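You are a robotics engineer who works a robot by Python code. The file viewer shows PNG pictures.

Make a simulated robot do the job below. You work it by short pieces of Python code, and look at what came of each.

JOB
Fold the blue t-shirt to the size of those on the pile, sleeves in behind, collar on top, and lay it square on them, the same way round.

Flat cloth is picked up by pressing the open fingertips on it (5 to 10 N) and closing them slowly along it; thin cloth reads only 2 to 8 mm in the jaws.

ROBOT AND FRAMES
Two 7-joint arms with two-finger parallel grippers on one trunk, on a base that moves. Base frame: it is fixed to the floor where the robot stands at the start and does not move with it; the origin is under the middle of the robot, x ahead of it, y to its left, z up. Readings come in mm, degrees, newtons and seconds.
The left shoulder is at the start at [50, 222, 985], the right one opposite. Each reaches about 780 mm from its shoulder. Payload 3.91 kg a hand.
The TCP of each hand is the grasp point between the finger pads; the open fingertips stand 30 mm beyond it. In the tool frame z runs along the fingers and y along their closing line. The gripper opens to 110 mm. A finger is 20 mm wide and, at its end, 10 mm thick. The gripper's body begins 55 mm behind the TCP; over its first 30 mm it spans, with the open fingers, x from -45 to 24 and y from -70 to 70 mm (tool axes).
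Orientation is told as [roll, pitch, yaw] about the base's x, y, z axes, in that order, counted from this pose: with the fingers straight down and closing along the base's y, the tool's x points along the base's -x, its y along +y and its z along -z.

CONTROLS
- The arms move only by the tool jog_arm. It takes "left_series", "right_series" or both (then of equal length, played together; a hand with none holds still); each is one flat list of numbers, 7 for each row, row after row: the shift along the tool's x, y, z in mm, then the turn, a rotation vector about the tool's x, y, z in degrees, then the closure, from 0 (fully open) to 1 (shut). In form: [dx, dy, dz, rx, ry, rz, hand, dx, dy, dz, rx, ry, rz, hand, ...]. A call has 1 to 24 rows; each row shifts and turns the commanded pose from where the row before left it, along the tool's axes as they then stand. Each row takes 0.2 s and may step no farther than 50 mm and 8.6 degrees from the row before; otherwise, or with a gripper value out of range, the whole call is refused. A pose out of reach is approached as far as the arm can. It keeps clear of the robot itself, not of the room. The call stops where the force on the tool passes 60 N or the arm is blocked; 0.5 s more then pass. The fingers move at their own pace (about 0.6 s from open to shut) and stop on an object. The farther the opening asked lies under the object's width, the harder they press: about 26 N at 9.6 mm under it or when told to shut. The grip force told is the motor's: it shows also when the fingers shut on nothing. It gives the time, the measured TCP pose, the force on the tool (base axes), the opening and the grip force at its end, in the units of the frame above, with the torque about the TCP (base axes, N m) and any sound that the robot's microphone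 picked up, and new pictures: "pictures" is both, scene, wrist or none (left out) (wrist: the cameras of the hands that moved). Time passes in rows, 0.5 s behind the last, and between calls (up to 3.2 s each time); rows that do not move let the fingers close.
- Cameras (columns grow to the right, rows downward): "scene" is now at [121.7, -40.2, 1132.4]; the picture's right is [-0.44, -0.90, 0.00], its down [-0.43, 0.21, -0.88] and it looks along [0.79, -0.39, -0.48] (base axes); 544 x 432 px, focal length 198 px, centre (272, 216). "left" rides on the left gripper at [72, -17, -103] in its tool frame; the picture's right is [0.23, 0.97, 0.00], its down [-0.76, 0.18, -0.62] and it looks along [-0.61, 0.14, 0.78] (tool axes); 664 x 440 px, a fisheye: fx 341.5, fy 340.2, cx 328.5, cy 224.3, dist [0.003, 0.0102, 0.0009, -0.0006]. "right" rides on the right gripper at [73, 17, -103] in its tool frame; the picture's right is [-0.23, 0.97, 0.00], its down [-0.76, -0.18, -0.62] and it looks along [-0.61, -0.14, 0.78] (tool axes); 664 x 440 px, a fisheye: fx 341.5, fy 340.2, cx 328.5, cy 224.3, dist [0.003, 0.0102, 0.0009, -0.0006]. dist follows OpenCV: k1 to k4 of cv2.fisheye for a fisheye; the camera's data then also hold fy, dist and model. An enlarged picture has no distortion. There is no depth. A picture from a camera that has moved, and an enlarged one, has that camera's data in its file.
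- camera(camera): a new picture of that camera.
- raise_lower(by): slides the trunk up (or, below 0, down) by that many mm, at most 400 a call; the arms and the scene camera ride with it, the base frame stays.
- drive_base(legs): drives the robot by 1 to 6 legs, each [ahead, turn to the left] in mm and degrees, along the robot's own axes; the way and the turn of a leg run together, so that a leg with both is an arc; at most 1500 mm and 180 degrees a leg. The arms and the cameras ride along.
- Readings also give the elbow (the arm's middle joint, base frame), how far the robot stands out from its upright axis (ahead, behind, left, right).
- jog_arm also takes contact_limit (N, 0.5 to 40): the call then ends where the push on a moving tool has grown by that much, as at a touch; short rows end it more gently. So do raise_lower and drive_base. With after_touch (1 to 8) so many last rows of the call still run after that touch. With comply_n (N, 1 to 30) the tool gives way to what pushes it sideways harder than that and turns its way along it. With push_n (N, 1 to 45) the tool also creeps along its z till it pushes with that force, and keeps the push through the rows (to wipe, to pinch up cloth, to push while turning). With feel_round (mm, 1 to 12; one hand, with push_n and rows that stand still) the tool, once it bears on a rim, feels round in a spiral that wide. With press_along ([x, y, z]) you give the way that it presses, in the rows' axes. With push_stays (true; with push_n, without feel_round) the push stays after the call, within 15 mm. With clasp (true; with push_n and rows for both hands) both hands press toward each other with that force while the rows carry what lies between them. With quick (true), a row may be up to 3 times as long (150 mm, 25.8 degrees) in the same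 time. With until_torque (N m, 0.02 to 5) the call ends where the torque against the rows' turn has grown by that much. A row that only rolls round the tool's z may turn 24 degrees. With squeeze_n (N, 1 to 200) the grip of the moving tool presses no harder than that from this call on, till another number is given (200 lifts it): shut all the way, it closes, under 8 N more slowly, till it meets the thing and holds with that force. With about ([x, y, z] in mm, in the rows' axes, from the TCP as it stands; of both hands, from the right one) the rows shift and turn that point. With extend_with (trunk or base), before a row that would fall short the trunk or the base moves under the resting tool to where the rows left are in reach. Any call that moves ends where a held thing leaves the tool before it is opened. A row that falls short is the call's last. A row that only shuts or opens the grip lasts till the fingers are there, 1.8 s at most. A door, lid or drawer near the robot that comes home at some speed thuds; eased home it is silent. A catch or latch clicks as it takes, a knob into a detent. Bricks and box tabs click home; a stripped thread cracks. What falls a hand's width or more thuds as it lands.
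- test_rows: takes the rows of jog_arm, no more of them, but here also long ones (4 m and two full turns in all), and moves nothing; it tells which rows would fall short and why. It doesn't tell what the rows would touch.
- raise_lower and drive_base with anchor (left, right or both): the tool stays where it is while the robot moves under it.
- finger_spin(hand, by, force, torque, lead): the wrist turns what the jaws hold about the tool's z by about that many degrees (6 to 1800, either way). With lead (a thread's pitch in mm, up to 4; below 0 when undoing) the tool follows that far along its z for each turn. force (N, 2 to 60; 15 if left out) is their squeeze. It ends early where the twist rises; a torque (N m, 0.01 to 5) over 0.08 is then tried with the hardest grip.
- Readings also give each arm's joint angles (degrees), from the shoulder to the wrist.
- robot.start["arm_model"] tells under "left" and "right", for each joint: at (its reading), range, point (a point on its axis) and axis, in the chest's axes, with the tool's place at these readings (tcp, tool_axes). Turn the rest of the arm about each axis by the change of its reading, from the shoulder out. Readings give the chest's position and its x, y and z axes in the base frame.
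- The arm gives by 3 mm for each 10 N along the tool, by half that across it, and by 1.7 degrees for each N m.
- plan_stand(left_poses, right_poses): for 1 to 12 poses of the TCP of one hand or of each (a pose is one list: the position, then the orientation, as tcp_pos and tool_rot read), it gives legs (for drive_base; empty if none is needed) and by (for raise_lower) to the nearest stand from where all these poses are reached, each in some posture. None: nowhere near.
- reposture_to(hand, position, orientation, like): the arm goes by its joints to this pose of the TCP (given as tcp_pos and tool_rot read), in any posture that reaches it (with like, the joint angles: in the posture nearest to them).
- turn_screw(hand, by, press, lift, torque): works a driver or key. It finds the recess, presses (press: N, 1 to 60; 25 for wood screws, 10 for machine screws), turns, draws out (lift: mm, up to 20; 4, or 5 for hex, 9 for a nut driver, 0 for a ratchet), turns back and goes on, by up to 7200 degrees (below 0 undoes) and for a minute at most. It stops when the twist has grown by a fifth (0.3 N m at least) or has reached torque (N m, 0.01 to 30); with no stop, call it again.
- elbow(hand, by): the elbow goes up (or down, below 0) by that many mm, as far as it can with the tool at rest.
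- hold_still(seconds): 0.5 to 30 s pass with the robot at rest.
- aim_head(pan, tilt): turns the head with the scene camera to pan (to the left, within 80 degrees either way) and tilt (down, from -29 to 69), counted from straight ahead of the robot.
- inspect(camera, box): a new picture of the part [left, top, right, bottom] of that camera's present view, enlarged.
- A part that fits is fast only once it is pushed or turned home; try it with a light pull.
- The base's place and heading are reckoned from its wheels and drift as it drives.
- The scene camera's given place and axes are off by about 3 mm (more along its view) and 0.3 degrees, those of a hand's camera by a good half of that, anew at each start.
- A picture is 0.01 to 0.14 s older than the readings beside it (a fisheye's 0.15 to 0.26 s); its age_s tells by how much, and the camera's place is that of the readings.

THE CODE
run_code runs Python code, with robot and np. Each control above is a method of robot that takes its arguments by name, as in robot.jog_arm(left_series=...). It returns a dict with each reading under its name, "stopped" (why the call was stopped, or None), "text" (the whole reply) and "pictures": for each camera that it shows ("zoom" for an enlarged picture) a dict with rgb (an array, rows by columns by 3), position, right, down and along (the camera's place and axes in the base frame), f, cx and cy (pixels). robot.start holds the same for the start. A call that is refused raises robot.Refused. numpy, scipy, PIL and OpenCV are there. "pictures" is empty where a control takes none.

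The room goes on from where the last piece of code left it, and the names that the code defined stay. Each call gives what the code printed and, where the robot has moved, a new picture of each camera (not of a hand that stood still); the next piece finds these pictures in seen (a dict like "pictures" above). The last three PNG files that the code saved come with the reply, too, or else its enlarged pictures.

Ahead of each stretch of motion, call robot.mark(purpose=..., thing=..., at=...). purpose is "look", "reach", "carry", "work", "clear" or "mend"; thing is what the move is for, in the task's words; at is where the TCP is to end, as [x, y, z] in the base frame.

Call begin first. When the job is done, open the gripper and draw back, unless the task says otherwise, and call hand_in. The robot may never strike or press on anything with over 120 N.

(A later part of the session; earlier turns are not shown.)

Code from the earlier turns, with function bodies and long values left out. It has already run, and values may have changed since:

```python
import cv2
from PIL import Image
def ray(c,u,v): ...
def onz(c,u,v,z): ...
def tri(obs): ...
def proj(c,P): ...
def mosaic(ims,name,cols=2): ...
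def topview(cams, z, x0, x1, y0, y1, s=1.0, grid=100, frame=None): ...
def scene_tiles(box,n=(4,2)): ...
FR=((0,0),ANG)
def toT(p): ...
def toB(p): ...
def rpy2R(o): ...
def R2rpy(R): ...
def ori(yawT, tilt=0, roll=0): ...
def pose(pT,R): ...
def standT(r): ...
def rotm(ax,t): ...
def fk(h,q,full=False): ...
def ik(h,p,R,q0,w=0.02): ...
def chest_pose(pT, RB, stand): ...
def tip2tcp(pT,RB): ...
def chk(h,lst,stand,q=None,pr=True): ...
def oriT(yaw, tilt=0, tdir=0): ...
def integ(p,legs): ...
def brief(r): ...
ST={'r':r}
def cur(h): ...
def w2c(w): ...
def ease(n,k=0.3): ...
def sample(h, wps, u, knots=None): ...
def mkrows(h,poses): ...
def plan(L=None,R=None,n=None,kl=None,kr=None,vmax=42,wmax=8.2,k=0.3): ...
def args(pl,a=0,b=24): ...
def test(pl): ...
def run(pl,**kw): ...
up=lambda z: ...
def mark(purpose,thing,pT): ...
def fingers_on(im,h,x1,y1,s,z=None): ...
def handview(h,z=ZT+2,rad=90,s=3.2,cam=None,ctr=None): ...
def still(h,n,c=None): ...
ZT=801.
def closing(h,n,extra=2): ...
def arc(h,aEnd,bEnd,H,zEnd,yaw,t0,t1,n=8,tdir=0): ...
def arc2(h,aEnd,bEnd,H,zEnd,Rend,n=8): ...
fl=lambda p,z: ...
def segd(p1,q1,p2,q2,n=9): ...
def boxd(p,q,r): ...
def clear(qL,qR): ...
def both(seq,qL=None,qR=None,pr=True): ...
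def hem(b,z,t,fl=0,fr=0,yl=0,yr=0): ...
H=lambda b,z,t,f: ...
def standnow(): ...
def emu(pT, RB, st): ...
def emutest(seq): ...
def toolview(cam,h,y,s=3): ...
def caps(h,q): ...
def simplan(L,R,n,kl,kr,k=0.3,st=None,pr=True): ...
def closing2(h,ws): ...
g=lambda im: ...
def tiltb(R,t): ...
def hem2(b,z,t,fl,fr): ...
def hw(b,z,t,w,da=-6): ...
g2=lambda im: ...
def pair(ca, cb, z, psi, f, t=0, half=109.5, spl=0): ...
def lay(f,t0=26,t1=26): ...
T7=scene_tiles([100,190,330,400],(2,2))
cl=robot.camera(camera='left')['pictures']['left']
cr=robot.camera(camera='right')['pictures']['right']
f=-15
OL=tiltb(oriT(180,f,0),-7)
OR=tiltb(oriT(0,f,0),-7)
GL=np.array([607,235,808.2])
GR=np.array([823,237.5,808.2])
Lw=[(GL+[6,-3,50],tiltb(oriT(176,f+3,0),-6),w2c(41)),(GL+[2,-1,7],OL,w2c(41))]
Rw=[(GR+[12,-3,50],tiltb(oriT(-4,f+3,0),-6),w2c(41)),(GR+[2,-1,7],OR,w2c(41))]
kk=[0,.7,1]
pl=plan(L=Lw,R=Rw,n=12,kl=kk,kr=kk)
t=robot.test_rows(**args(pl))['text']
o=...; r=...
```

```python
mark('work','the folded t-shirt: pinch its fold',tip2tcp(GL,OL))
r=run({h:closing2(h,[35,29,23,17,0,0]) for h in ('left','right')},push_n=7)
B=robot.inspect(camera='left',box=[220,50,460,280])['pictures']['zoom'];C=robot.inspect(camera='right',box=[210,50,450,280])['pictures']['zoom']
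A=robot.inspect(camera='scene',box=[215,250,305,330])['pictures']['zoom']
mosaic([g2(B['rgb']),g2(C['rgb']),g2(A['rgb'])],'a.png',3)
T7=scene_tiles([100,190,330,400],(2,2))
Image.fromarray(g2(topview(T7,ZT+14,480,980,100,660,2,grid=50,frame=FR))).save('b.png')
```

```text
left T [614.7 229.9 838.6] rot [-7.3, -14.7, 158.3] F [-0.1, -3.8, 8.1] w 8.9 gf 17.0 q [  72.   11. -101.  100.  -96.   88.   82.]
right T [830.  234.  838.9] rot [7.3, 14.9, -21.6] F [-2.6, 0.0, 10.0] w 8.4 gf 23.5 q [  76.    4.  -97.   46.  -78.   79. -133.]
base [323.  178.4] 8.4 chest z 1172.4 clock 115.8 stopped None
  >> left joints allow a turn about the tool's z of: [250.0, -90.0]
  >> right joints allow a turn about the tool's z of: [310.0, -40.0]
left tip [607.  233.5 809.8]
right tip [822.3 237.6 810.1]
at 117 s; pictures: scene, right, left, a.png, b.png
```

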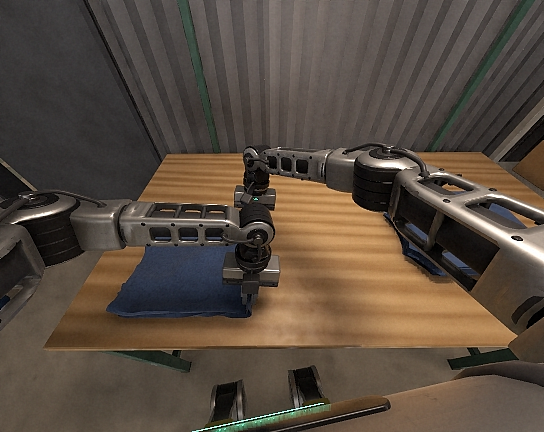

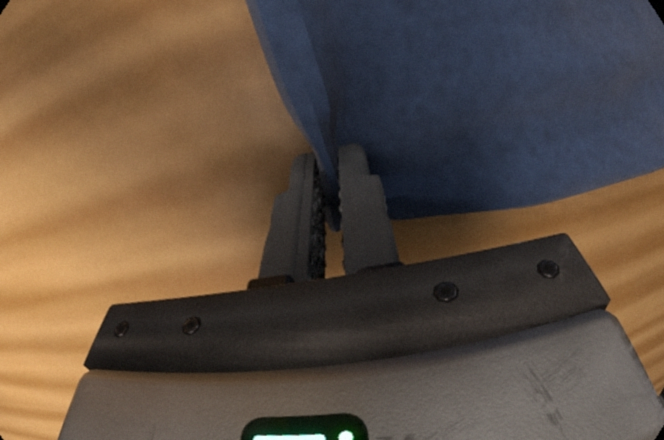

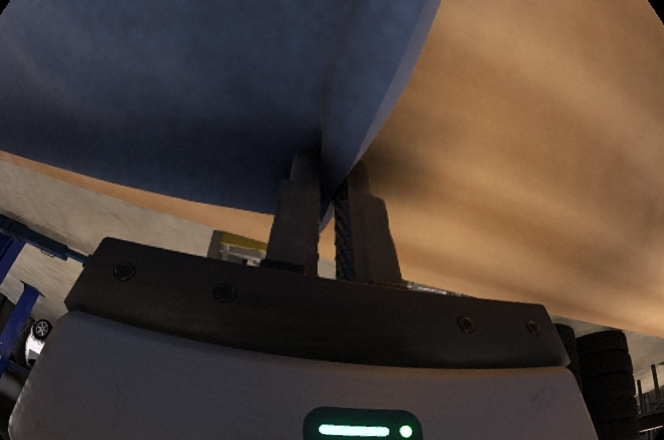

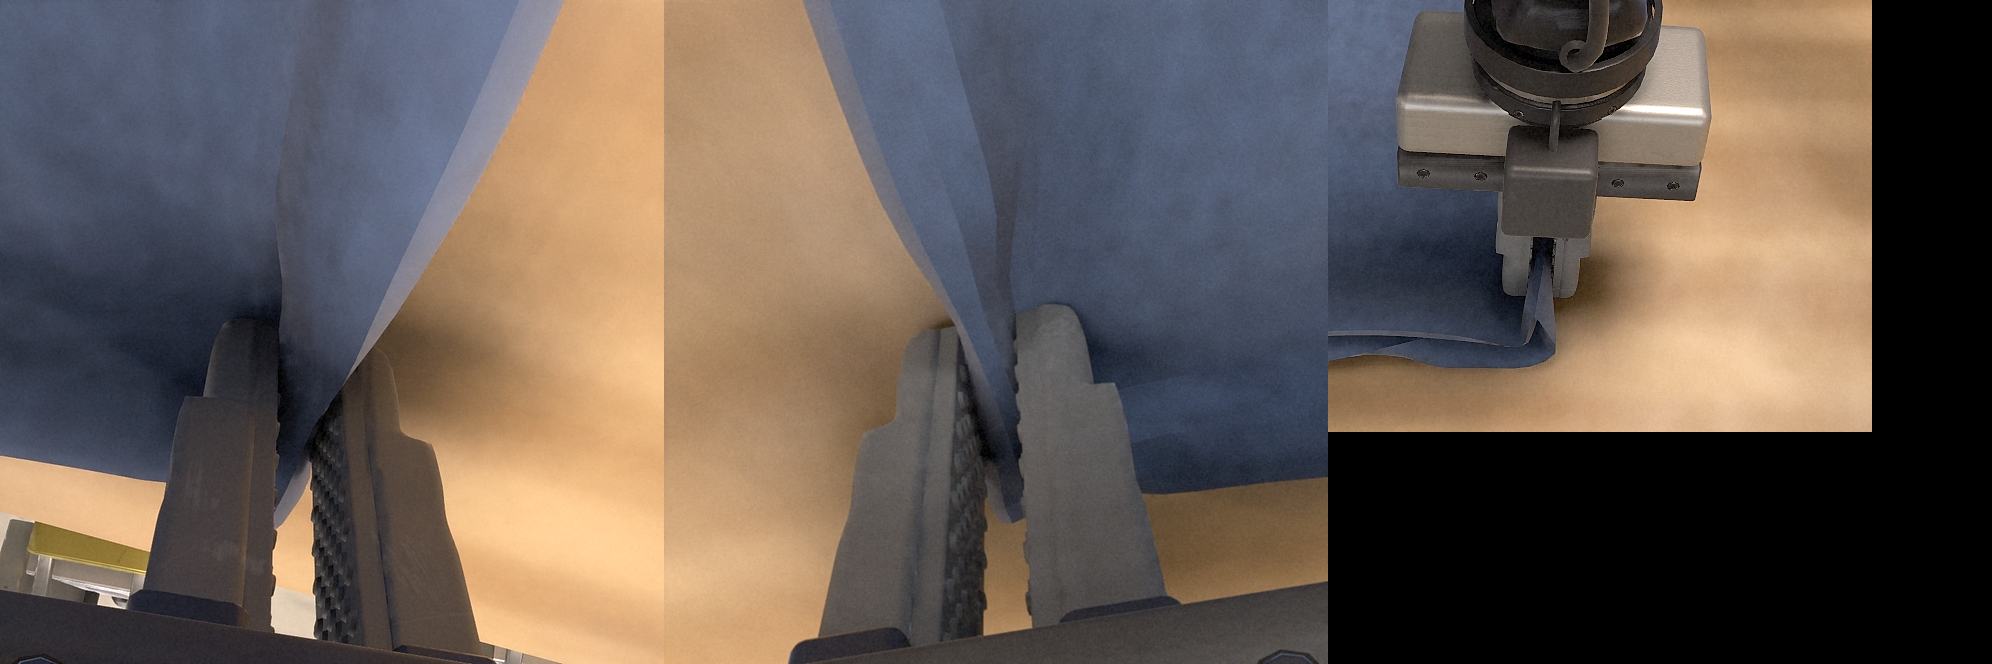

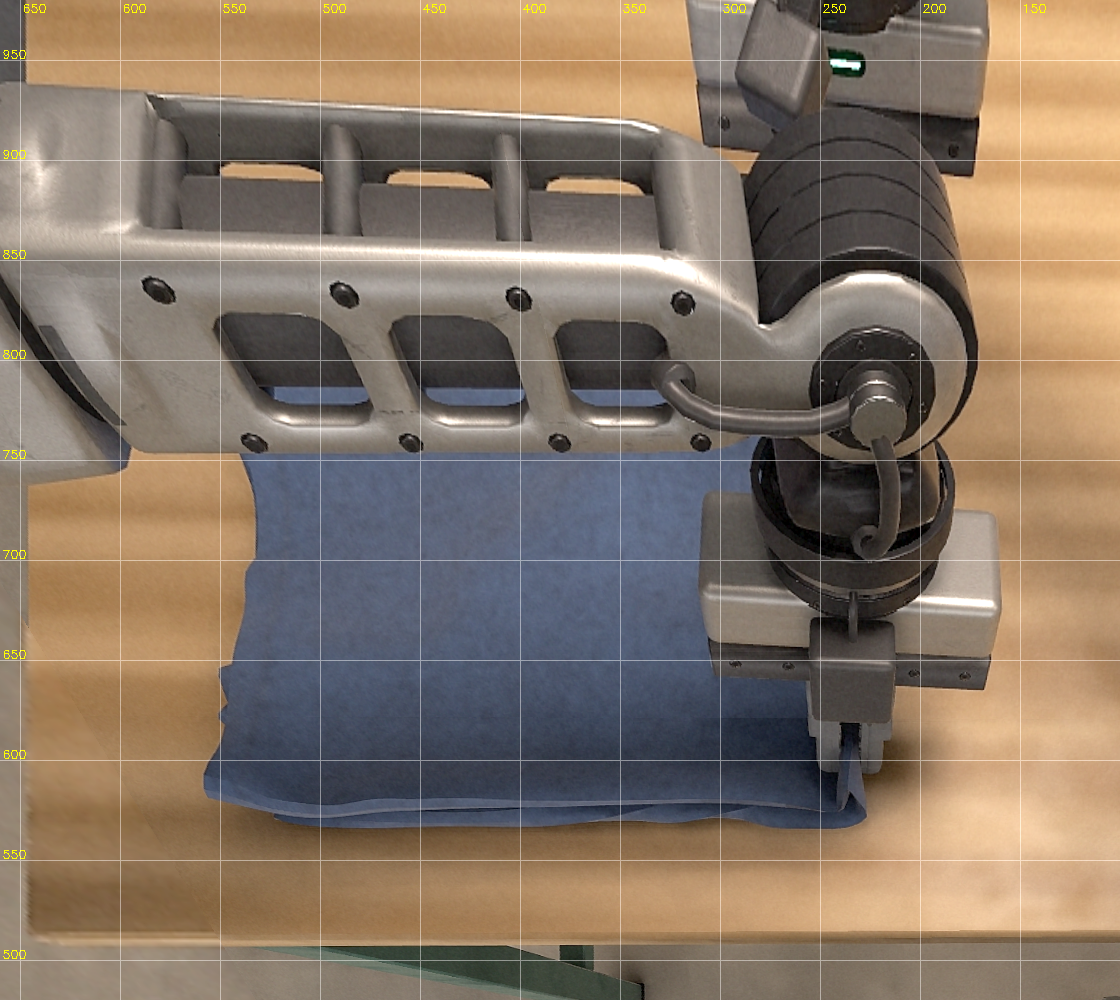

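```python
HALF=107.7
def pr2(ca,cb,z,psi,t,f=-15):
    l,r_=pair(ca,cb,z,psi,f,t,half=HALF);return (*l,1),(*r_,1)
W=[pr2(714.6,241,850,0.9,-12),pr2(712,262,990,0.5,-16),pr2(700,262,1143,0,-14)]
Lw=[w[0] for w in W];Rw=[w[1] for w in W]
print(Lw[0][0],Rw[0][0])
o=simplan(Lw,Rw,16,None,None)
pl=plan(L=Lw,R=Rw,n=18,k=0.35)
t=robot.test_rows(**args(pl))['text'];print(t)
if t.startswith('every') and o[:,2].min()>12:
    mark('carry','the folded t-shirt',tip2tcp(*Lw[-1][:2]))
    r=run(pl)
    if not r['stopped'] and min(r['left_grip_width'],r['right_grip_width'])>5:
        r=robot.raise_lower(by=62);ST['r']=r;brief(r)
```

```text
[606.91328668 239.30832193 850.        ] [822.28671332 242.69167807 850.        ]
[[ 0.  0.  0.  0.  0.  0.  0.  0.  0.  0.  0.  0.  0.  0.  0.  0.]
 [ 0.  0.  0.  0.  0.  0.  0.  0.  0.  0.  0.  0.  0.  0.  0.  0.]
 [38. 38. 38. 39. 39. 39. 38. 38. 38. 38. 38. 38. 38. 38. 38. 38.]
 [41. 43. 45. 46. 47. 47. 47. 47. 47. 47. 46. 45. 43. 42. 41. 40.]]
rows 18 v 25.3 w 1.7
every row is in reach
left T [ 600.7  256.4 1167.4] rot [-14.5, -14.9, 160.8] F [-0.4, -1.7, -1.8] w 7.8 gf 14.3 q [126.  13. -94. 101. -43. 105.  80.]
right T [ 816.2  254.7 1168.1] rot [14.7, 14.6, -19.3] F [-0.9, 0.6, 0.1] w 7.6 gf 21.4 q [ 106.    6.  -82.   50.  -63.  104. -122.]
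base [323.  178.4] 8.4 chest z 1172.5 clock 123.2 stopped None
  >> left joints allow a turn about the tool's z of: [260.0, -130.0]
  >> right joints allow a turn about the tool's z of: [310.0, -50.0]
left tip [ 592.7  263.4 1139.3]
right tip [ 808.4  261.8 1140. ]
left T [ 601.1  256.9 1229.2] rot [-14.5, -14.9, 160.8] F [0.8, -1.2, 0.4] w 7.8 gf 13.8 q [126.  14. -95. 101. -42. 105.  80.]
right T [ 816.3  254.8 1228. ] rot [14.6, 14.7, -19.3] F [-0.4, 1.4, -0.6] w 7.6 gf 21.6 q [ 106.    6.  -82.   50.  -63.  104. -122.]
base [323.  178.4] 8.4 chest z 1233.9 clock 124.5 stopped None
at 125 s; pictures: scene, right, left
```

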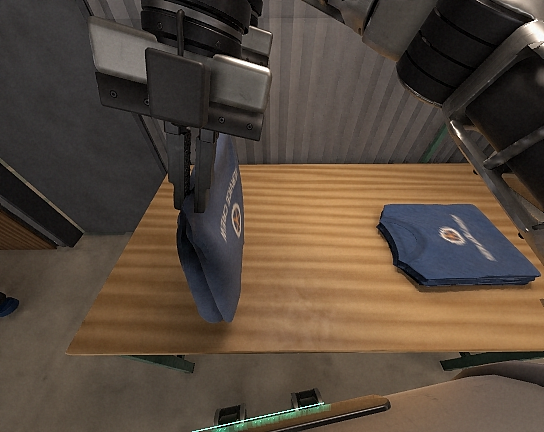

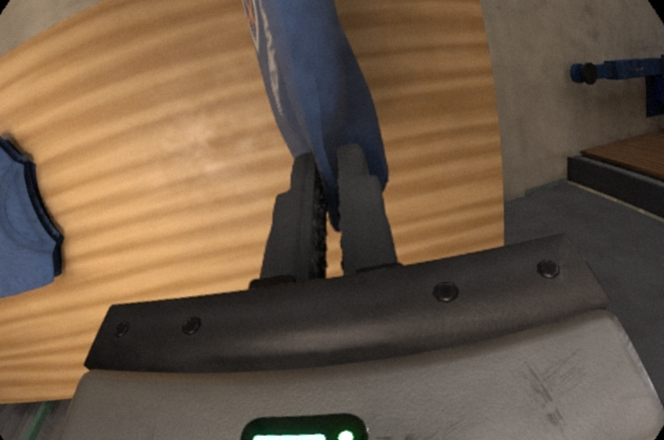

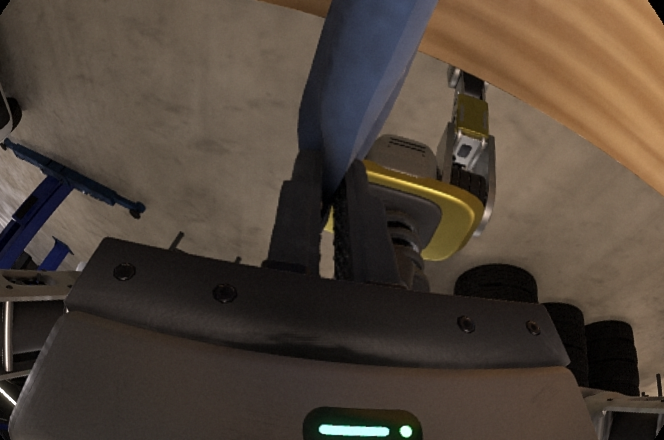

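```python
T8=scene_tiles([365,190,544,300],(2,2))
Image.fromarray(topview(T8,850,620,1020,-600,-100,2.2,grid=50,frame=FR)).save('c.png')
W=[pr2(700+19*k/6,262-25*k/6,1205,-82*k/6,-14) for k in range(1,7)]
Lw=[w[0] for w in W];Rw=[w[1] for w in W];kk=np.linspace(0,1,7)
o=simplan(Lw,Rw,14,kk,kk)
pl=plan(L=Lw,R=Rw,n=18,kl=kk,kr=kk,k=0.35)
t=robot.test_rows(**args(pl))['text'];print(t)
if t.startswith('every') and o[:,2].min()>12:
    mark('carry','the folded t-shirt',tip2tcp(*Lw[-1][:2]))
    r=run(pl)
    A=robot.inspect(camera='scene',box=[110,130,400,380])['pictures']['zoom']
    Image.fromarray(cv2.resize(g2(A['rgb']),None,fx=1.8,fy=1.8,interpolation=cv2.INTER_CUBIC)).save('a.png')
```

```text
[[ 0.  0.  0.  0.  0.  0.  0.  0.  0.  0.  0.  0.  0.  0.]
 [ 0.  0.  0.  0.  0.  0.  0.  0.  0.  0.  0.  0.  0.  0.]
 [38. 38. 38. 39. 38. 38. 38. 38. 38. 38. 38. 38. 38. 38.]
 [43. 47. 52. 53. 55. 56. 58. 60. 61. 62. 63. 64. 64. 65.]]
rows 18 v 13.5 w 6.2
every row is in reach
left T [ 698.   334.3 1233.3] rot [-14.6, -14.7, 78.1] F [-0.5, -1.4, -1.4] w 7.3 gf 12.1 q [ 130.   25. -100.  106.  -71.   99.  -13.]
right T [ 727.4  121.6 1234.4] rot [14.8, 14.6, -101.6] F [-1.5, 3.2, -0.7] w 7.0 gf 20.4 q [118.  46. -87. 115. -70.  84. -19.]
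base [323.  178.4] 8.4 chest z 1234.9 clock 129.3 stopped None
  >> left joints allow a turn about the tool's z of: [160.0, -210.0]
  >> right joints allow a turn about the tool's z of: [220.0, -150.0]
left tip [ 704.   343.  1205.2]
right tip [ 733.5  130.3 1206.3]
at 129 s; pictures: scene, right, left, c.png, a.png
```

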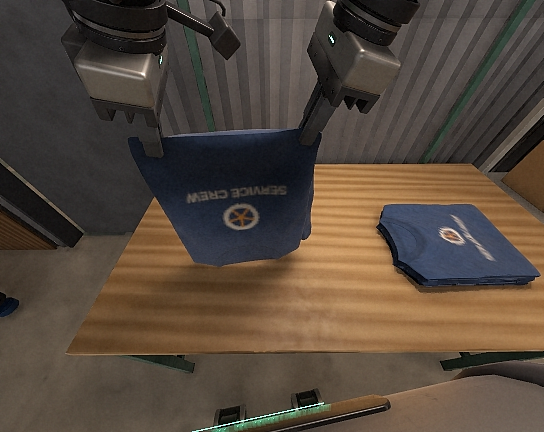

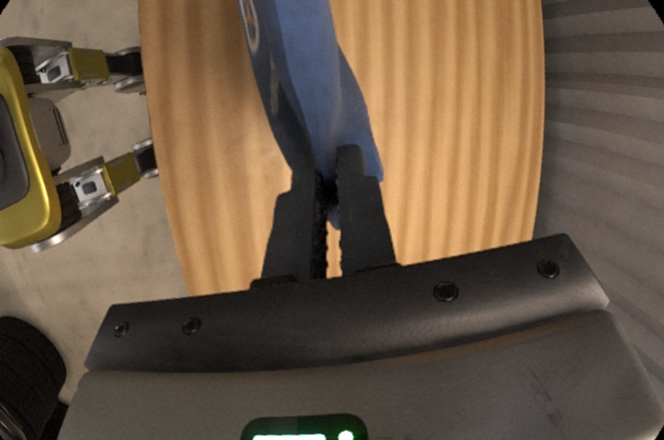

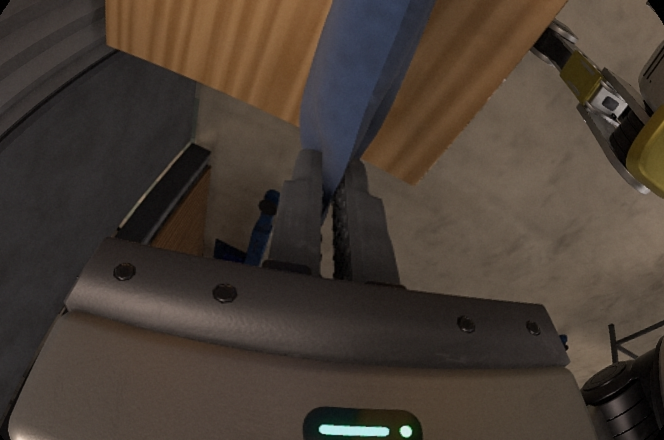

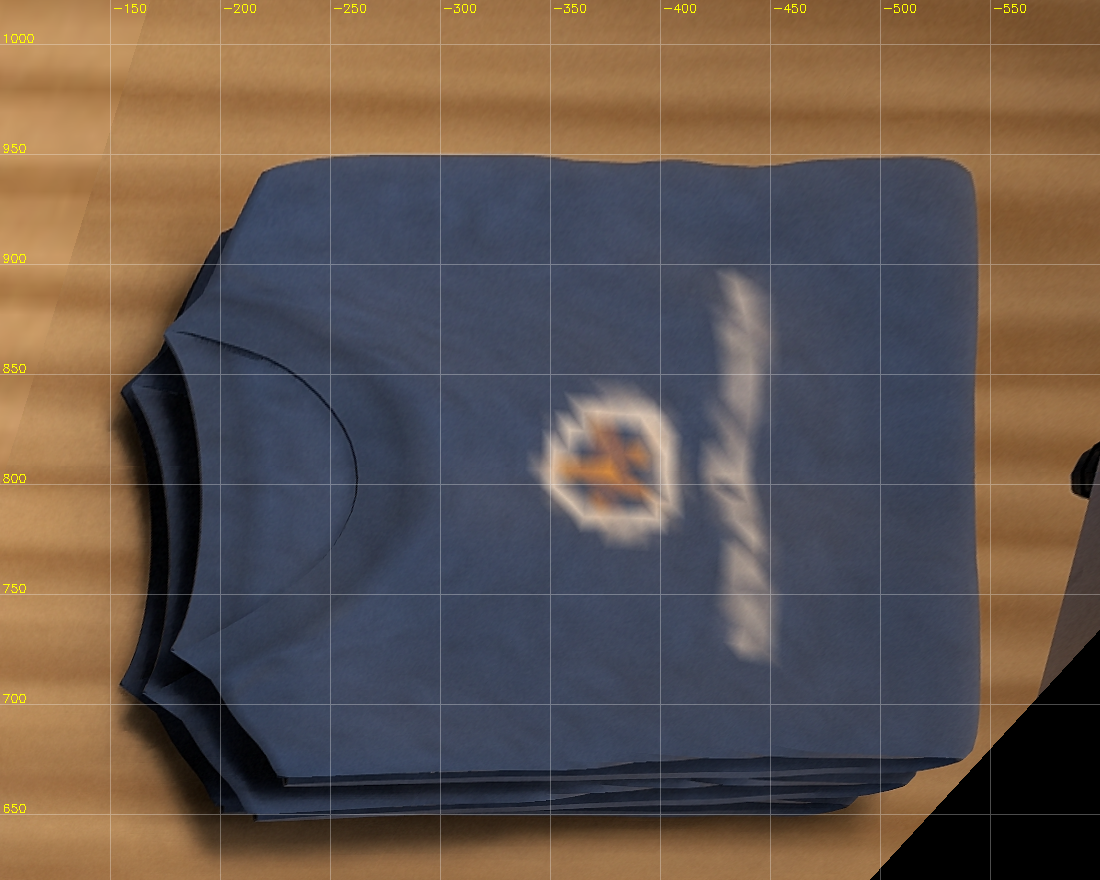

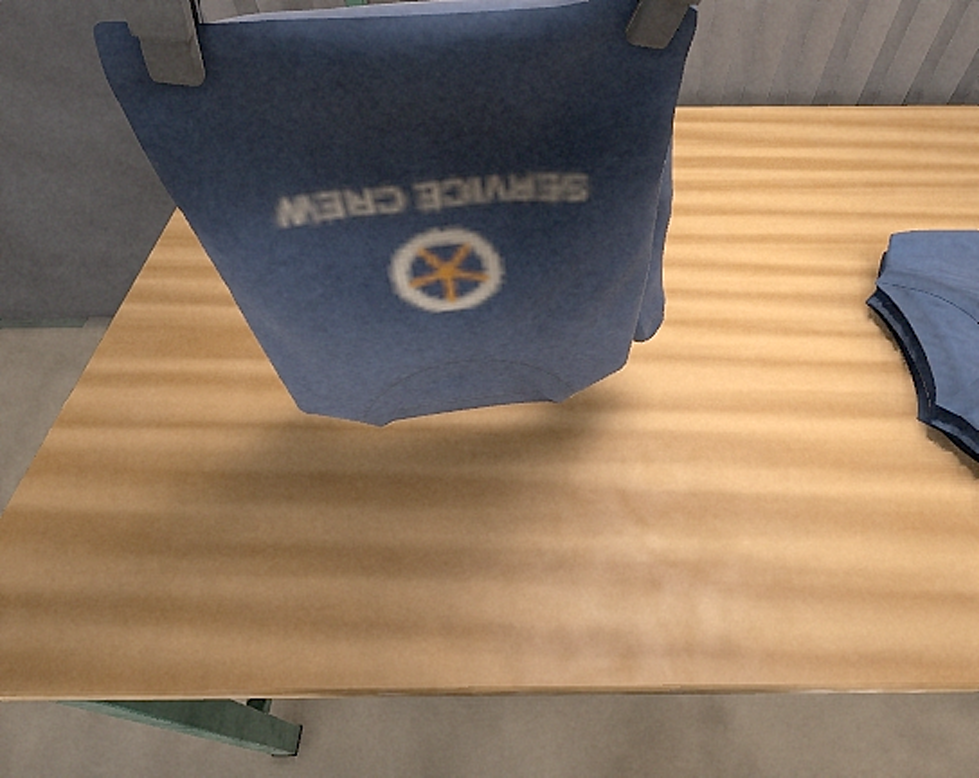

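```python
pLh=cur('left')[0];pRh=cur('right')[0];e=(pLh-pRh)[:2];e/=np.linalg.norm(e);nrm=np.array([e[1],-e[0]])
for nm,(u,v) in dict(neckL=(383,425),neckR=(562,402),shL=(300,412),shR=(627,366),hemR=(655,340),topL=(95,25),logo=(447,270)).items():
    o_,d_=ray(A,u/1.8,v/1.8);o_=toT(o_);d_=toT(d_)
    out=[]
    for off in (0,15,30):
        s_=((pLh[:2]-o_[:2])@nrm+off)/(d_[:2]@nrm);P_=o_+s_*d_;out.append((round((P_[:2]-(pLh[:2]+pRh[:2])/2)@e),round(P_[2])))
    print(nm,out)
def layseq(t0=28,t1=20):
    return [pair(807,-180,1195,-180,-15,t0,HALF),pair(807,-365,1030,-180,-15,(t0+t1)/2,HALF),pair(807,-508,885,-180,-15,t1,HALF)]
for st in [(365,-410,-10),(365,-380,-10),(365,-350,-10),(380,-400,0),(345,-330,-22)]:
    s3=(*st,1235);c_,s_=np.cos(np.radians(st[2])),np.sin(np.radians(st[2]))
    rl=lambda x,y,p,t:pair(st[0]+c_*x-s_*y,st[1]+s_*x+c_*y,1205,p+st[2],-15,t,HALF)
    seq=[(s3,*rl(400,0,-90,-14)),(s3,*rl(405,80,-118,0)),(s3,*rl(405,180,-145,14))]+[(s3,*p) for p in layseq()]
    print(st,emutest(seq))
```

```text
neckL [(88, 847), (94, 820), (100, 792)]
neckR [(-74, 847), (-77, 820), (-80, 793)]
shL [(150, 886), (158, 861), (167, 836)]
shR [(-130, 895), (-136, 871), (-143, 846)]
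hemR [(-150, 930), (-158, 908), (-165, 885)]
topL [(140, 1224), (148, 1217), (156, 1210)]
logo [(9, 1043), (10, 1027), (11, 1010)]
(365, -410, -10) every row is in reach
(365, -380, -10) left hand would fall short: row 6 (row 6: joint 2 at its end (1 is at the shoulder); short by 19.0 mm and 0.0 degrees; the last pose is in reach with the trunk moved by -100.0 mm; with extend_with the robot looks for a place from which the rows are in reach)
(365, -350, -10) left hand would fall short: row 6 (row 6: joint 2 at its end (1 is at the shoulder); short by 57.0 mm and 1.0 degrees; no clear posture reaches the last pose from here; it does with the base 100.0 mm ahead and 0.0 to the left; it does with the tool turned by [-22.0, -16.0, -12.0] degrees about the base axes; with extend_with the robot looks for a place from which the rows are in reach)
(380, -400, 0) left hand would fall short: row 6 (row 6: joint 2 at its end (1 is at the shoulder); short by 58.0 mm and 1.0 degrees; no clear posture reaches the last pose from here; it does with the base 100.0 mm ahead and 0.0 to the left; it does with the tool turned by [-24.0, -12.0, -12.0] degrees about the base axes; with extend_with the robot looks for a place from which the rows are in reach)
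(345, -330, -22) left hand would fall short: row 6 (row 6: the arm is stretched; short by 21.0 mm and 0.0 degrees; the last pose is in reach with the trunk moved by -100.0 mm; with extend_with the robot looks for a place from which the rows are in reach)
at 130 s; pictures: scene
```

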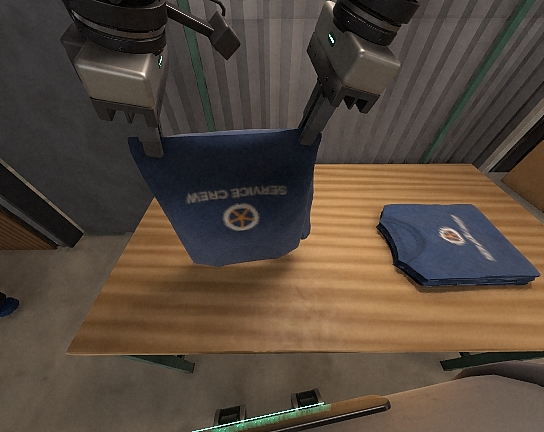

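```python
pl=plan(L=[(cur('left')[0]+up(20),cur('left')[1],1)],R=[(cur('right')[0]+up(19),cur('right')[1],1)],n=2)
t=robot.test_rows(**args(pl))['text'];print(t)
legs=[[0,-98.9],[586,0]]
print(integ(standnow()[:3],legs+[[0,80.5],[47,0]]))
if t.startswith('every'):
    mark('carry','the folded t-shirt',[777,-376,1253])
    r=run(pl)
    r=robot.drive_base(legs=legs+[[0,80.5]]);ST['r']=r;brief(r)
    T9=scene_tiles([60,150,480,400],(3,3))
    Image.fromarray(topview(T9,ZT,450,1300,-900,100,1.1,frame=FR)).save('b.png')
```

```text
rows 2 v 10.0 w 0.0
every row is in reach
[ 364.14653318 -415.73892836  -10.        ]
left T [ 697.7  334.3 1254.2] rot [-14.7, -14.6, 78.2] F [-0.9, -1.9, -0.6] w 7.3 gf 12.8 q [ 132.   24. -100.  103.  -69.  101.  -15.]
right T [ 727.7  122.1 1253.3] rot [14.8, 14.5, -101.4] F [-1.4, 0.2, 0.0] w 7.0 gf 20.0 q [120.  45. -85. 112. -68.  86. -20.]
base [323.  178.4] 8.4 chest z 1233.8 clock 130.9 stopped None
  >> left joints allow a turn about the tool's z of: [160.0, -210.0]
  >> right joints allow a turn about the tool's z of: [220.0, -150.0]
left tip [ 703.7  343.  1226.1]
right tip [ 733.7  130.8 1225.2]
left T [ 736.6 -347.  1253.4] rot [-14.8, -14.6, 63.4] F [-0.4, -1.2, -0.8] w 7.0 gf 12.0 q [ 132.   24. -100.  103.  -69.  101.  -15.]
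right T [ 710.5 -559.8 1253.8] rot [14.6, 14.6, -116.6] F [-1.3, 0.6, 0.1] w 6.5 gf 18.5 q [121.  45. -87. 112. -68.  86. -21.]
base [ 336.3 -403.7] -6.5 chest z 1234.2 clock 142.0 stopped None
at 142 s; pictures: scene, right, left, b.png
```

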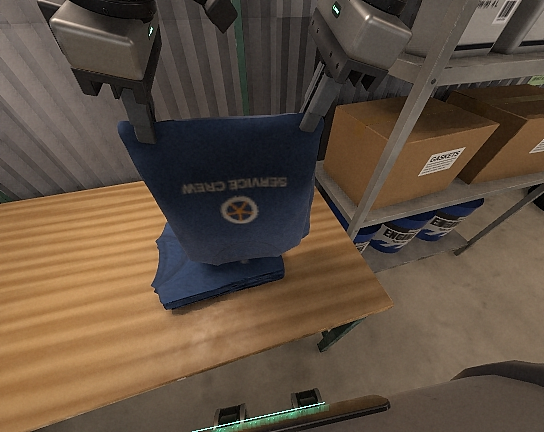

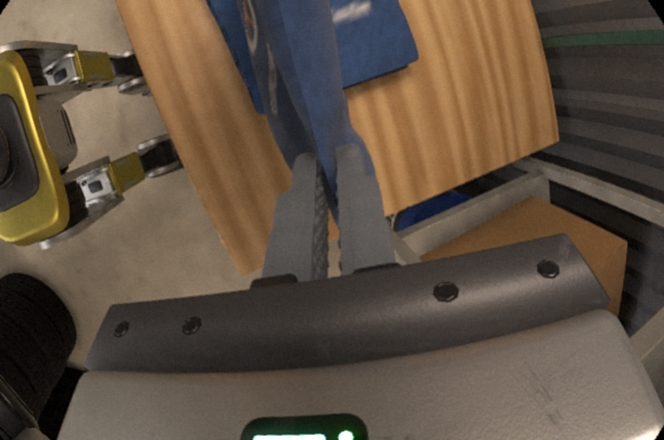

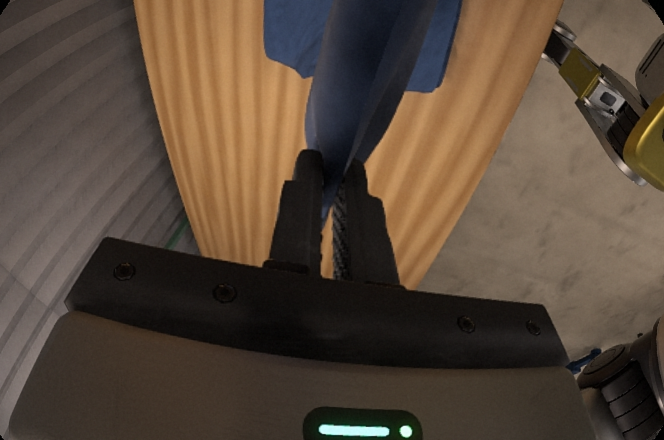

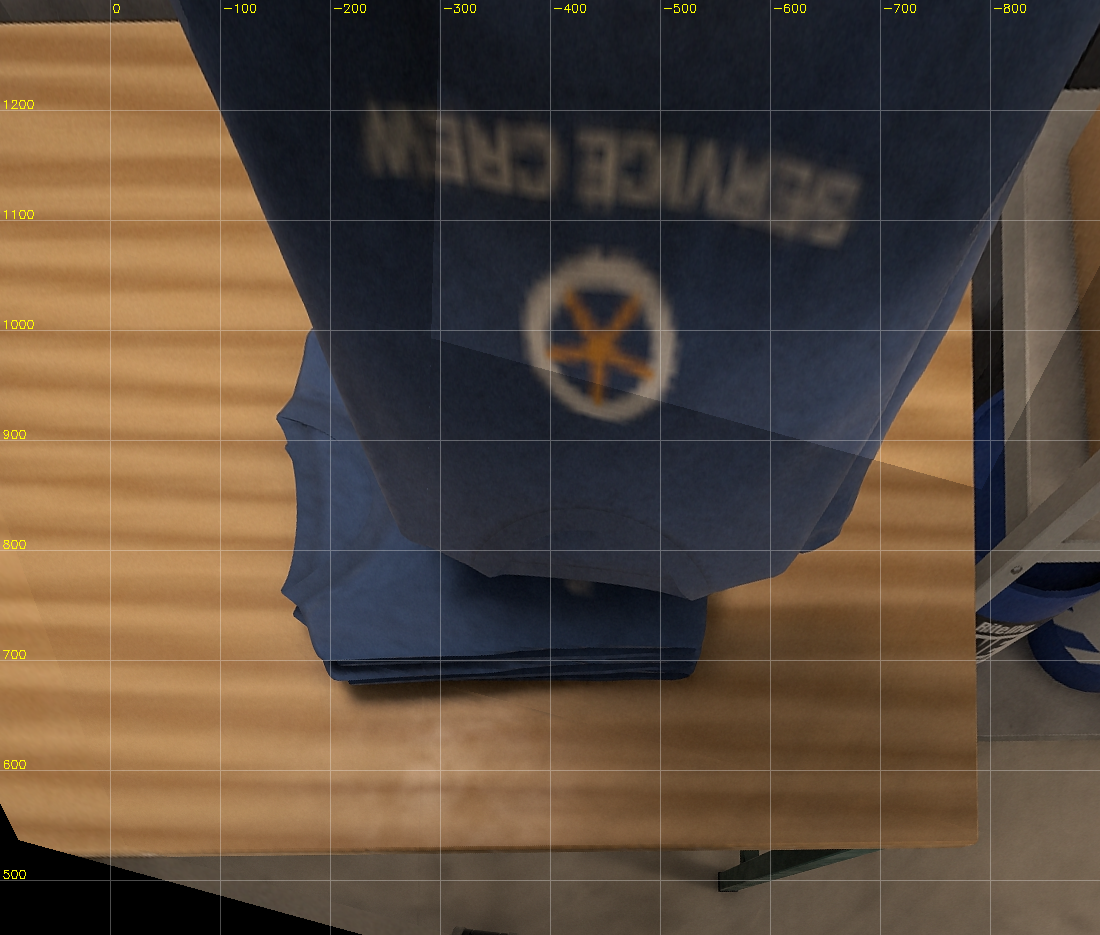

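```python
r=robot.drive_base(legs=[[42,-5]]);ST['r']=r;brief(r)
T9=scene_tiles([100,190,330,370],(2,2))
cl=robot.camera(camera='left')['pictures']['left'];cr=robot.camera(camera='right')['pictures']['right']
Image.fromarray(g2(topview(T9,850,620,1020,-600,-100,2.2,grid=50,frame=FR))).save('a.png')
mosaic([g2(topview([c],850,620,1020,-620,-120,1.6,grid=50,frame=FR)) for c in (cl,cr)],'c.png')
print([toT(c['position']).round() for c in (T9[0],cl,cr)])
```

```text
left T [ 780.1 -387.2 1253.2] rot [-14.8, -14.6, 58.5] F [0.5, -1.7, -0.8] w 7.0 gf 12.6 q [ 132.   24. -100.  103.  -69.  101.  -15.]
right T [ 735.7 -596.7 1253.9] rot [14.7, 14.5, -121.4] F [-1.9, 0.1, -1.0] w 6.5 gf 19.2 q [121.  45. -87. 112. -68.  86. -21.]
base [ 377.9 -407. ] -11.4 chest z 1234.2 clock 144.6 stopped None
[array([ 489., -443., 1352.]), array([ 758., -479., 1336.]), array([ 732., -551., 1374.])]
at 145 s; pictures: scene, right, left, a.png, c.png
```

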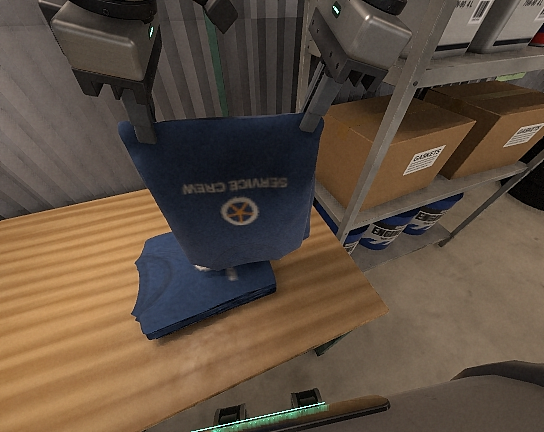

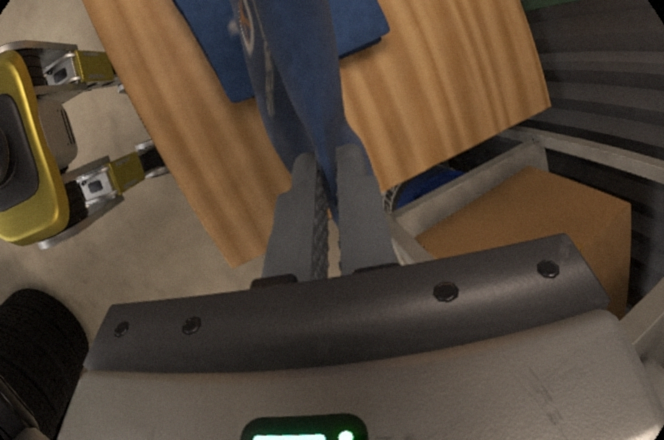

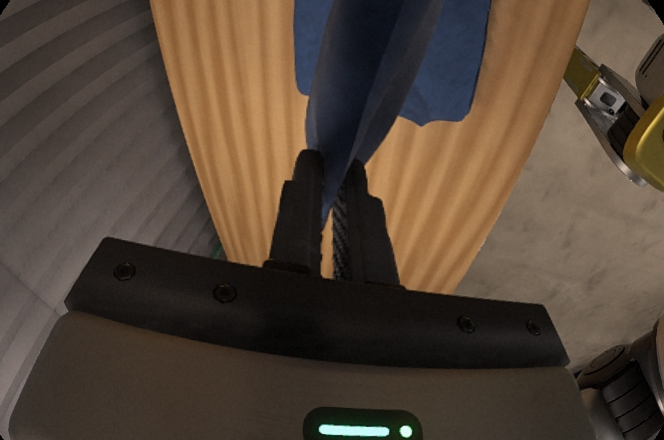

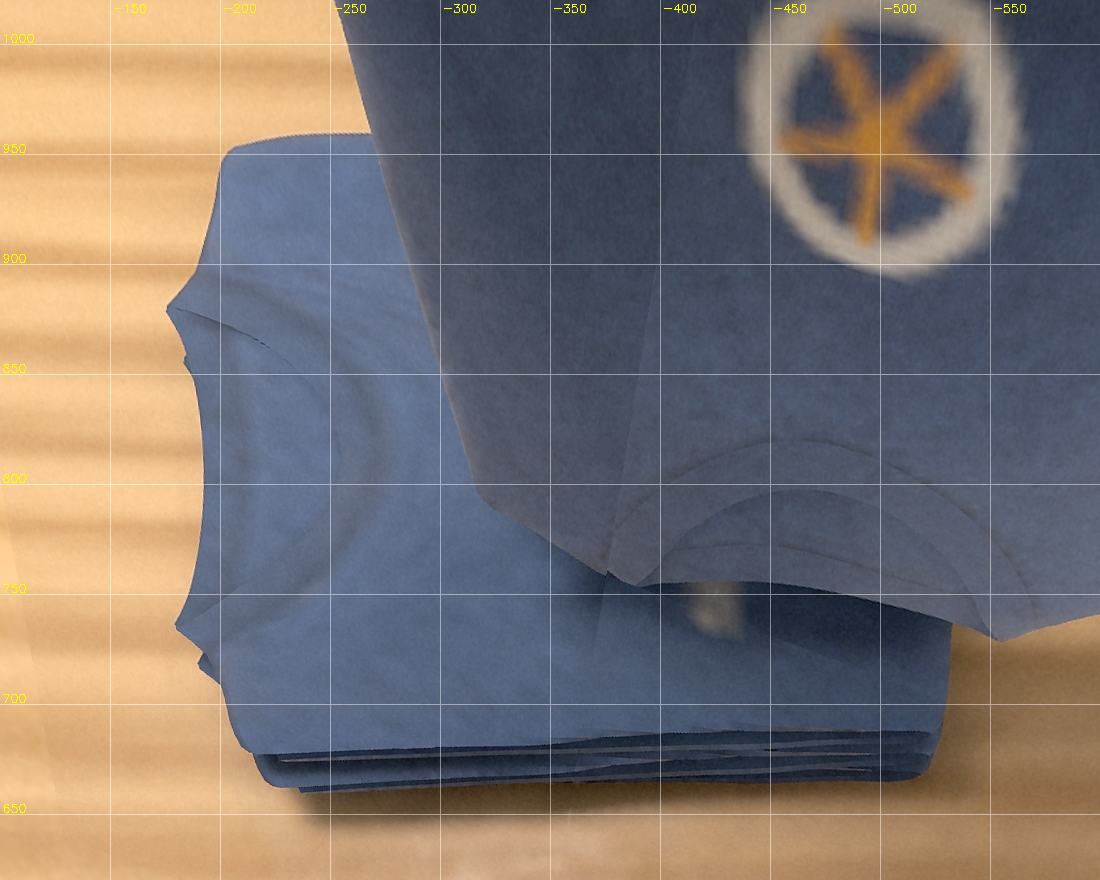

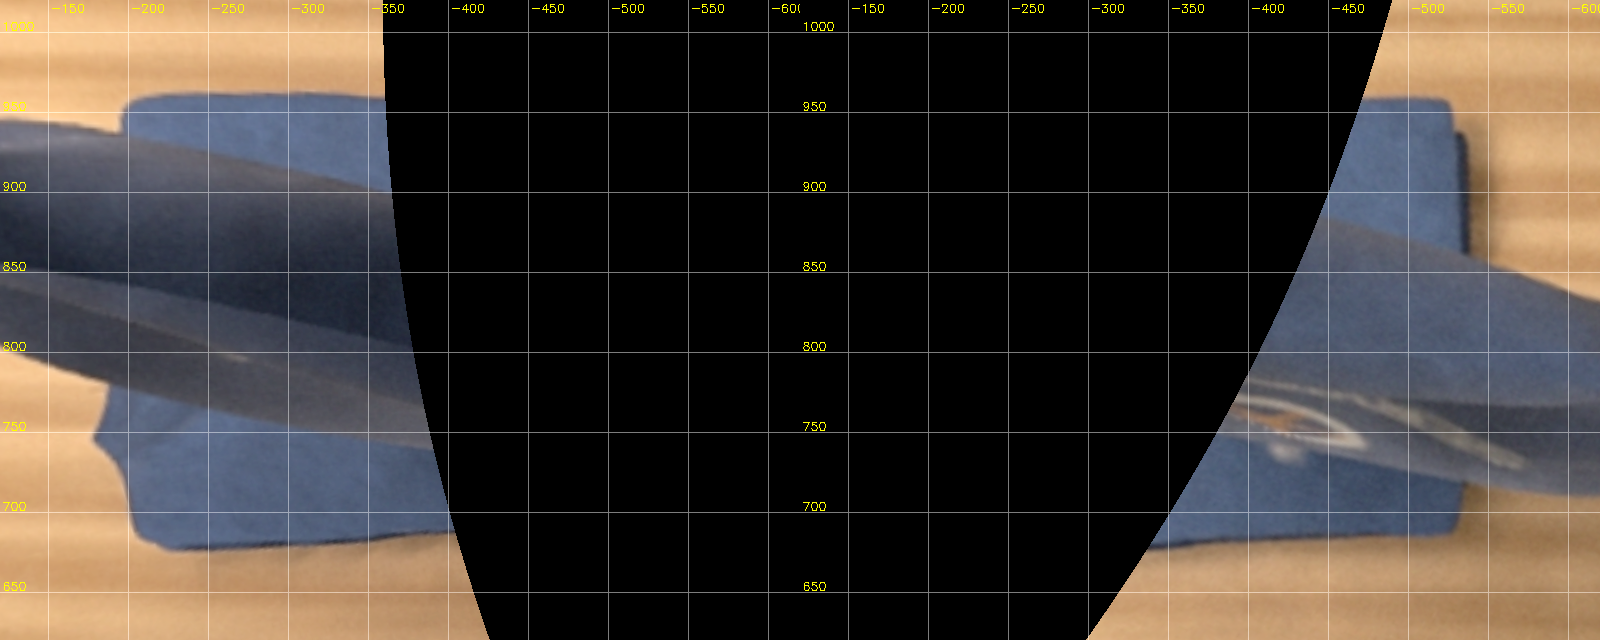

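```python
pLh=cur('left')[0];pRh=cur('right')[0];c0=(pLh+pRh)/2;dv=pRh-pLh;psi0=np.degrees(np.arctan2(dv[1],dv[0]));print(c0,psi0,np.linalg.norm(dv)/2)
def turnpath(bend,tend):
    W=[]
    for k in range(1,7):
        s_=k/6;W.append(pr2(c0[0]+(819-c0[0])*s_,c0[1]+(bend-c0[1])*s_,c0[2]+(1214-c0[2])*s_,psi0+(-179.5-psi0)*s_,-14+(tend+14)*s_))
    return [w[0] for w in W],[w[1] for w in W]
kk=np.linspace(0,1,7)
for bend,tend in ((-160,28),(-172,28),(-182,28)):
    Lw,Rw=turnpath(bend,tend)
    o=simplan(Lw,Rw,10,kk,kk)
    pl=plan(L=Lw,R=Rw,n=22,kl=kk,kr=kk,k=0.35);test(pl)
```

```text
[ 766.50680037 -485.85223435 1225.46907222] -101.96478534209486 107.10164018565625
[[ 0.  0.  0.  0.  0.  0.  0.  0.  0.  0.]
 [ 0.  0.  0.  0.  0.  0.  0.  0.  0.  9.]
 [38. 38. 39. 39. 38. 39. 38. 38. 15. 10.]
 [67. 71. 70. 59. 48. 38. 26. 10. -2. -3.]]
rows 22 v 27.2 w 5.4
right hand would fall short: row 21 (row 21: the arm would meet the robot's body; short by 10.0 mm and 2.0 degrees; no clear posture reaches the last pose from here; it does with the tool turned by [13.0, -7.0, 3.0] degrees about the base axes; with extend_with the robot looks for a place from which the rows are in reach)
[[ 0.  0.  0.  0.  0.  0.  0.  0.  0.  0.]
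 [ 0.  0.  0.  0.  0.  0.  0.  0.  0.  0.]
 [38. 38. 39. 39. 38. 39. 38. 39. 19.  8.]
 [66. 71. 70. 60. 50. 39. 29. 14.  2. -5.]]
rows 22 v 26.5 w 5.4
every row is in reach
[[ 0.  0.  0.  0.  0.  0.  0.  0.  0.  0.]
 [ 0.  0.  0.  0.  0.  0.  0.  0.  0.  0.]
 [38. 38. 39. 39. 38. 39. 38. 39. 23. 11.]
 [66. 71. 71. 61. 51. 41. 31. 17.  6. -2.]]
rows 22 v 25.9 w 5.4
every row is in reach
at 147 s; pictures: scene
```

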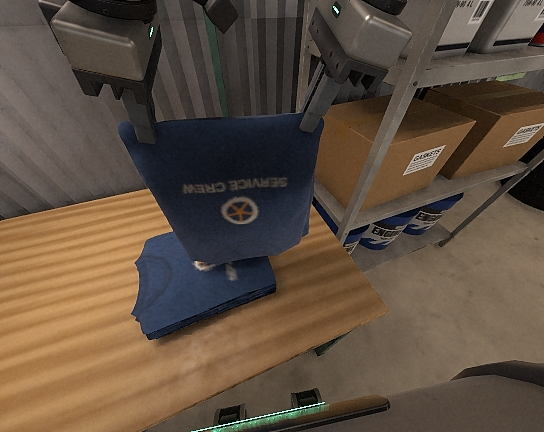

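```python
Lw,Rw=turnpath(-175,31)
pl=plan(L=Lw,R=Rw,n=24,kl=kk,kr=kk,k=0.4)
t=robot.test_rows(**args(pl))['text'];print(t)
if t.startswith('every'):
    mark('carry','the folded t-shirt',tip2tcp(*Lw[-1][:2]))
    r=run(pl)
    print(clear(np.array(r['left_joint angles']),np.array(r['right_joint angles'])))
```

```text
rows 24 v 25.1 w 5.3
every row is in reach
left T [ 919.6 -189.8 1237.7] rot [32.1, -12.9, -30.7] F [-1.3, 0.2, -0.7] w 7.0 gf 11.7 q [ 131.   40. -119.   90.  -91.  105. -134.]
right T [ 705.1 -191.3 1238.8] rot [-31.7, 12.8, 149.4] F [-0.4, -1.5, -0.4] w 6.2 gf 18.6 q [134. -18. -94.  80. -59.  50.  91.]
base [ 378.1 -407. ] -11.4 chest z 1234.3 clock 152.5 stopped None
  >> left joints allow a turn about the tool's z of: [30.0, -300.0]
  >> right joints allow a turn about the tool's z of: [0.0, -270.0]
left tip [ 927.3 -174.8 1212.9]
right tip [ 712.7 -176.4 1213.9]
(np.float64(10.834546973930372), np.float64(0.0010577147662900188))
at 152 s; pictures: scene, right, left
```

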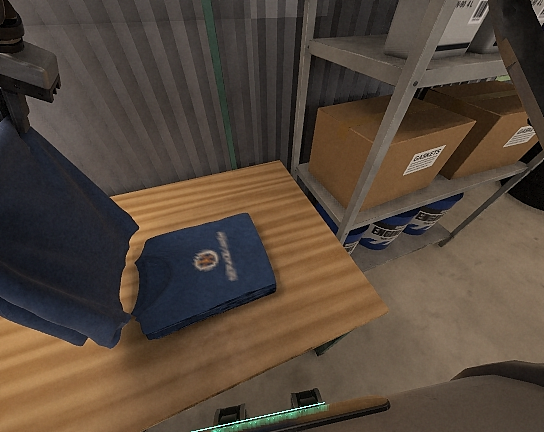

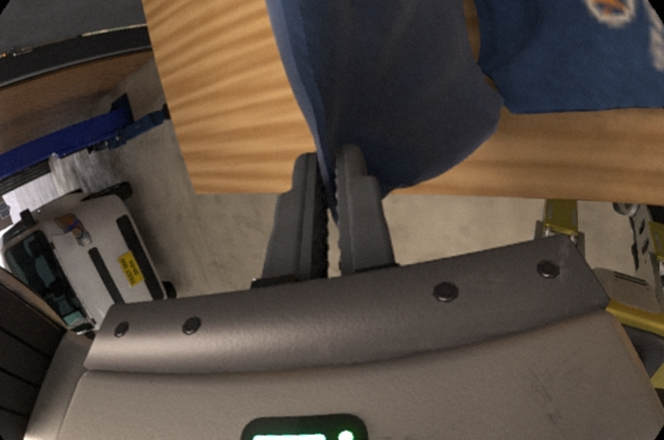

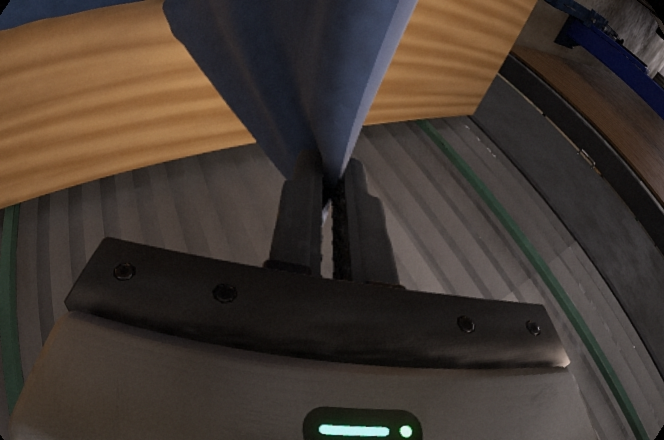

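```python
A=robot.inspect(camera='scene',box=[20,190,200,370])['pictures']['zoom']
B=robot.inspect(camera='left',box=[90,0,330,170])['pictures']['zoom'];C=robot.inspect(camera='right',box=[370,0,570,190])['pictures']['zoom']
Image.fromarray(cv2.resize(g2(A['rgb']),None,fx=2,fy=2,interpolation=cv2.INTER_CUBIC)).save('a.png')
mosaic([g2(B['rgb']),g2(C['rgb'])],'b.png')
T10=scene_tiles([20,190,330,370],(3,2))
mosaic([g2(topview([c],890,600,1020,-330,-30,1.8,grid=50,frame=FR)) for c in (A,seen['left'],seen['right'])],'c.png',3)
print([toT(c['position']).round() for c in (A,B,C)])
```

```text
[array([ 489., -443., 1352.]), array([ 824., -245., 1299.]), array([ 748., -266., 1333.])]
at 154 s; pictures: a.png, b.png, c.png
```

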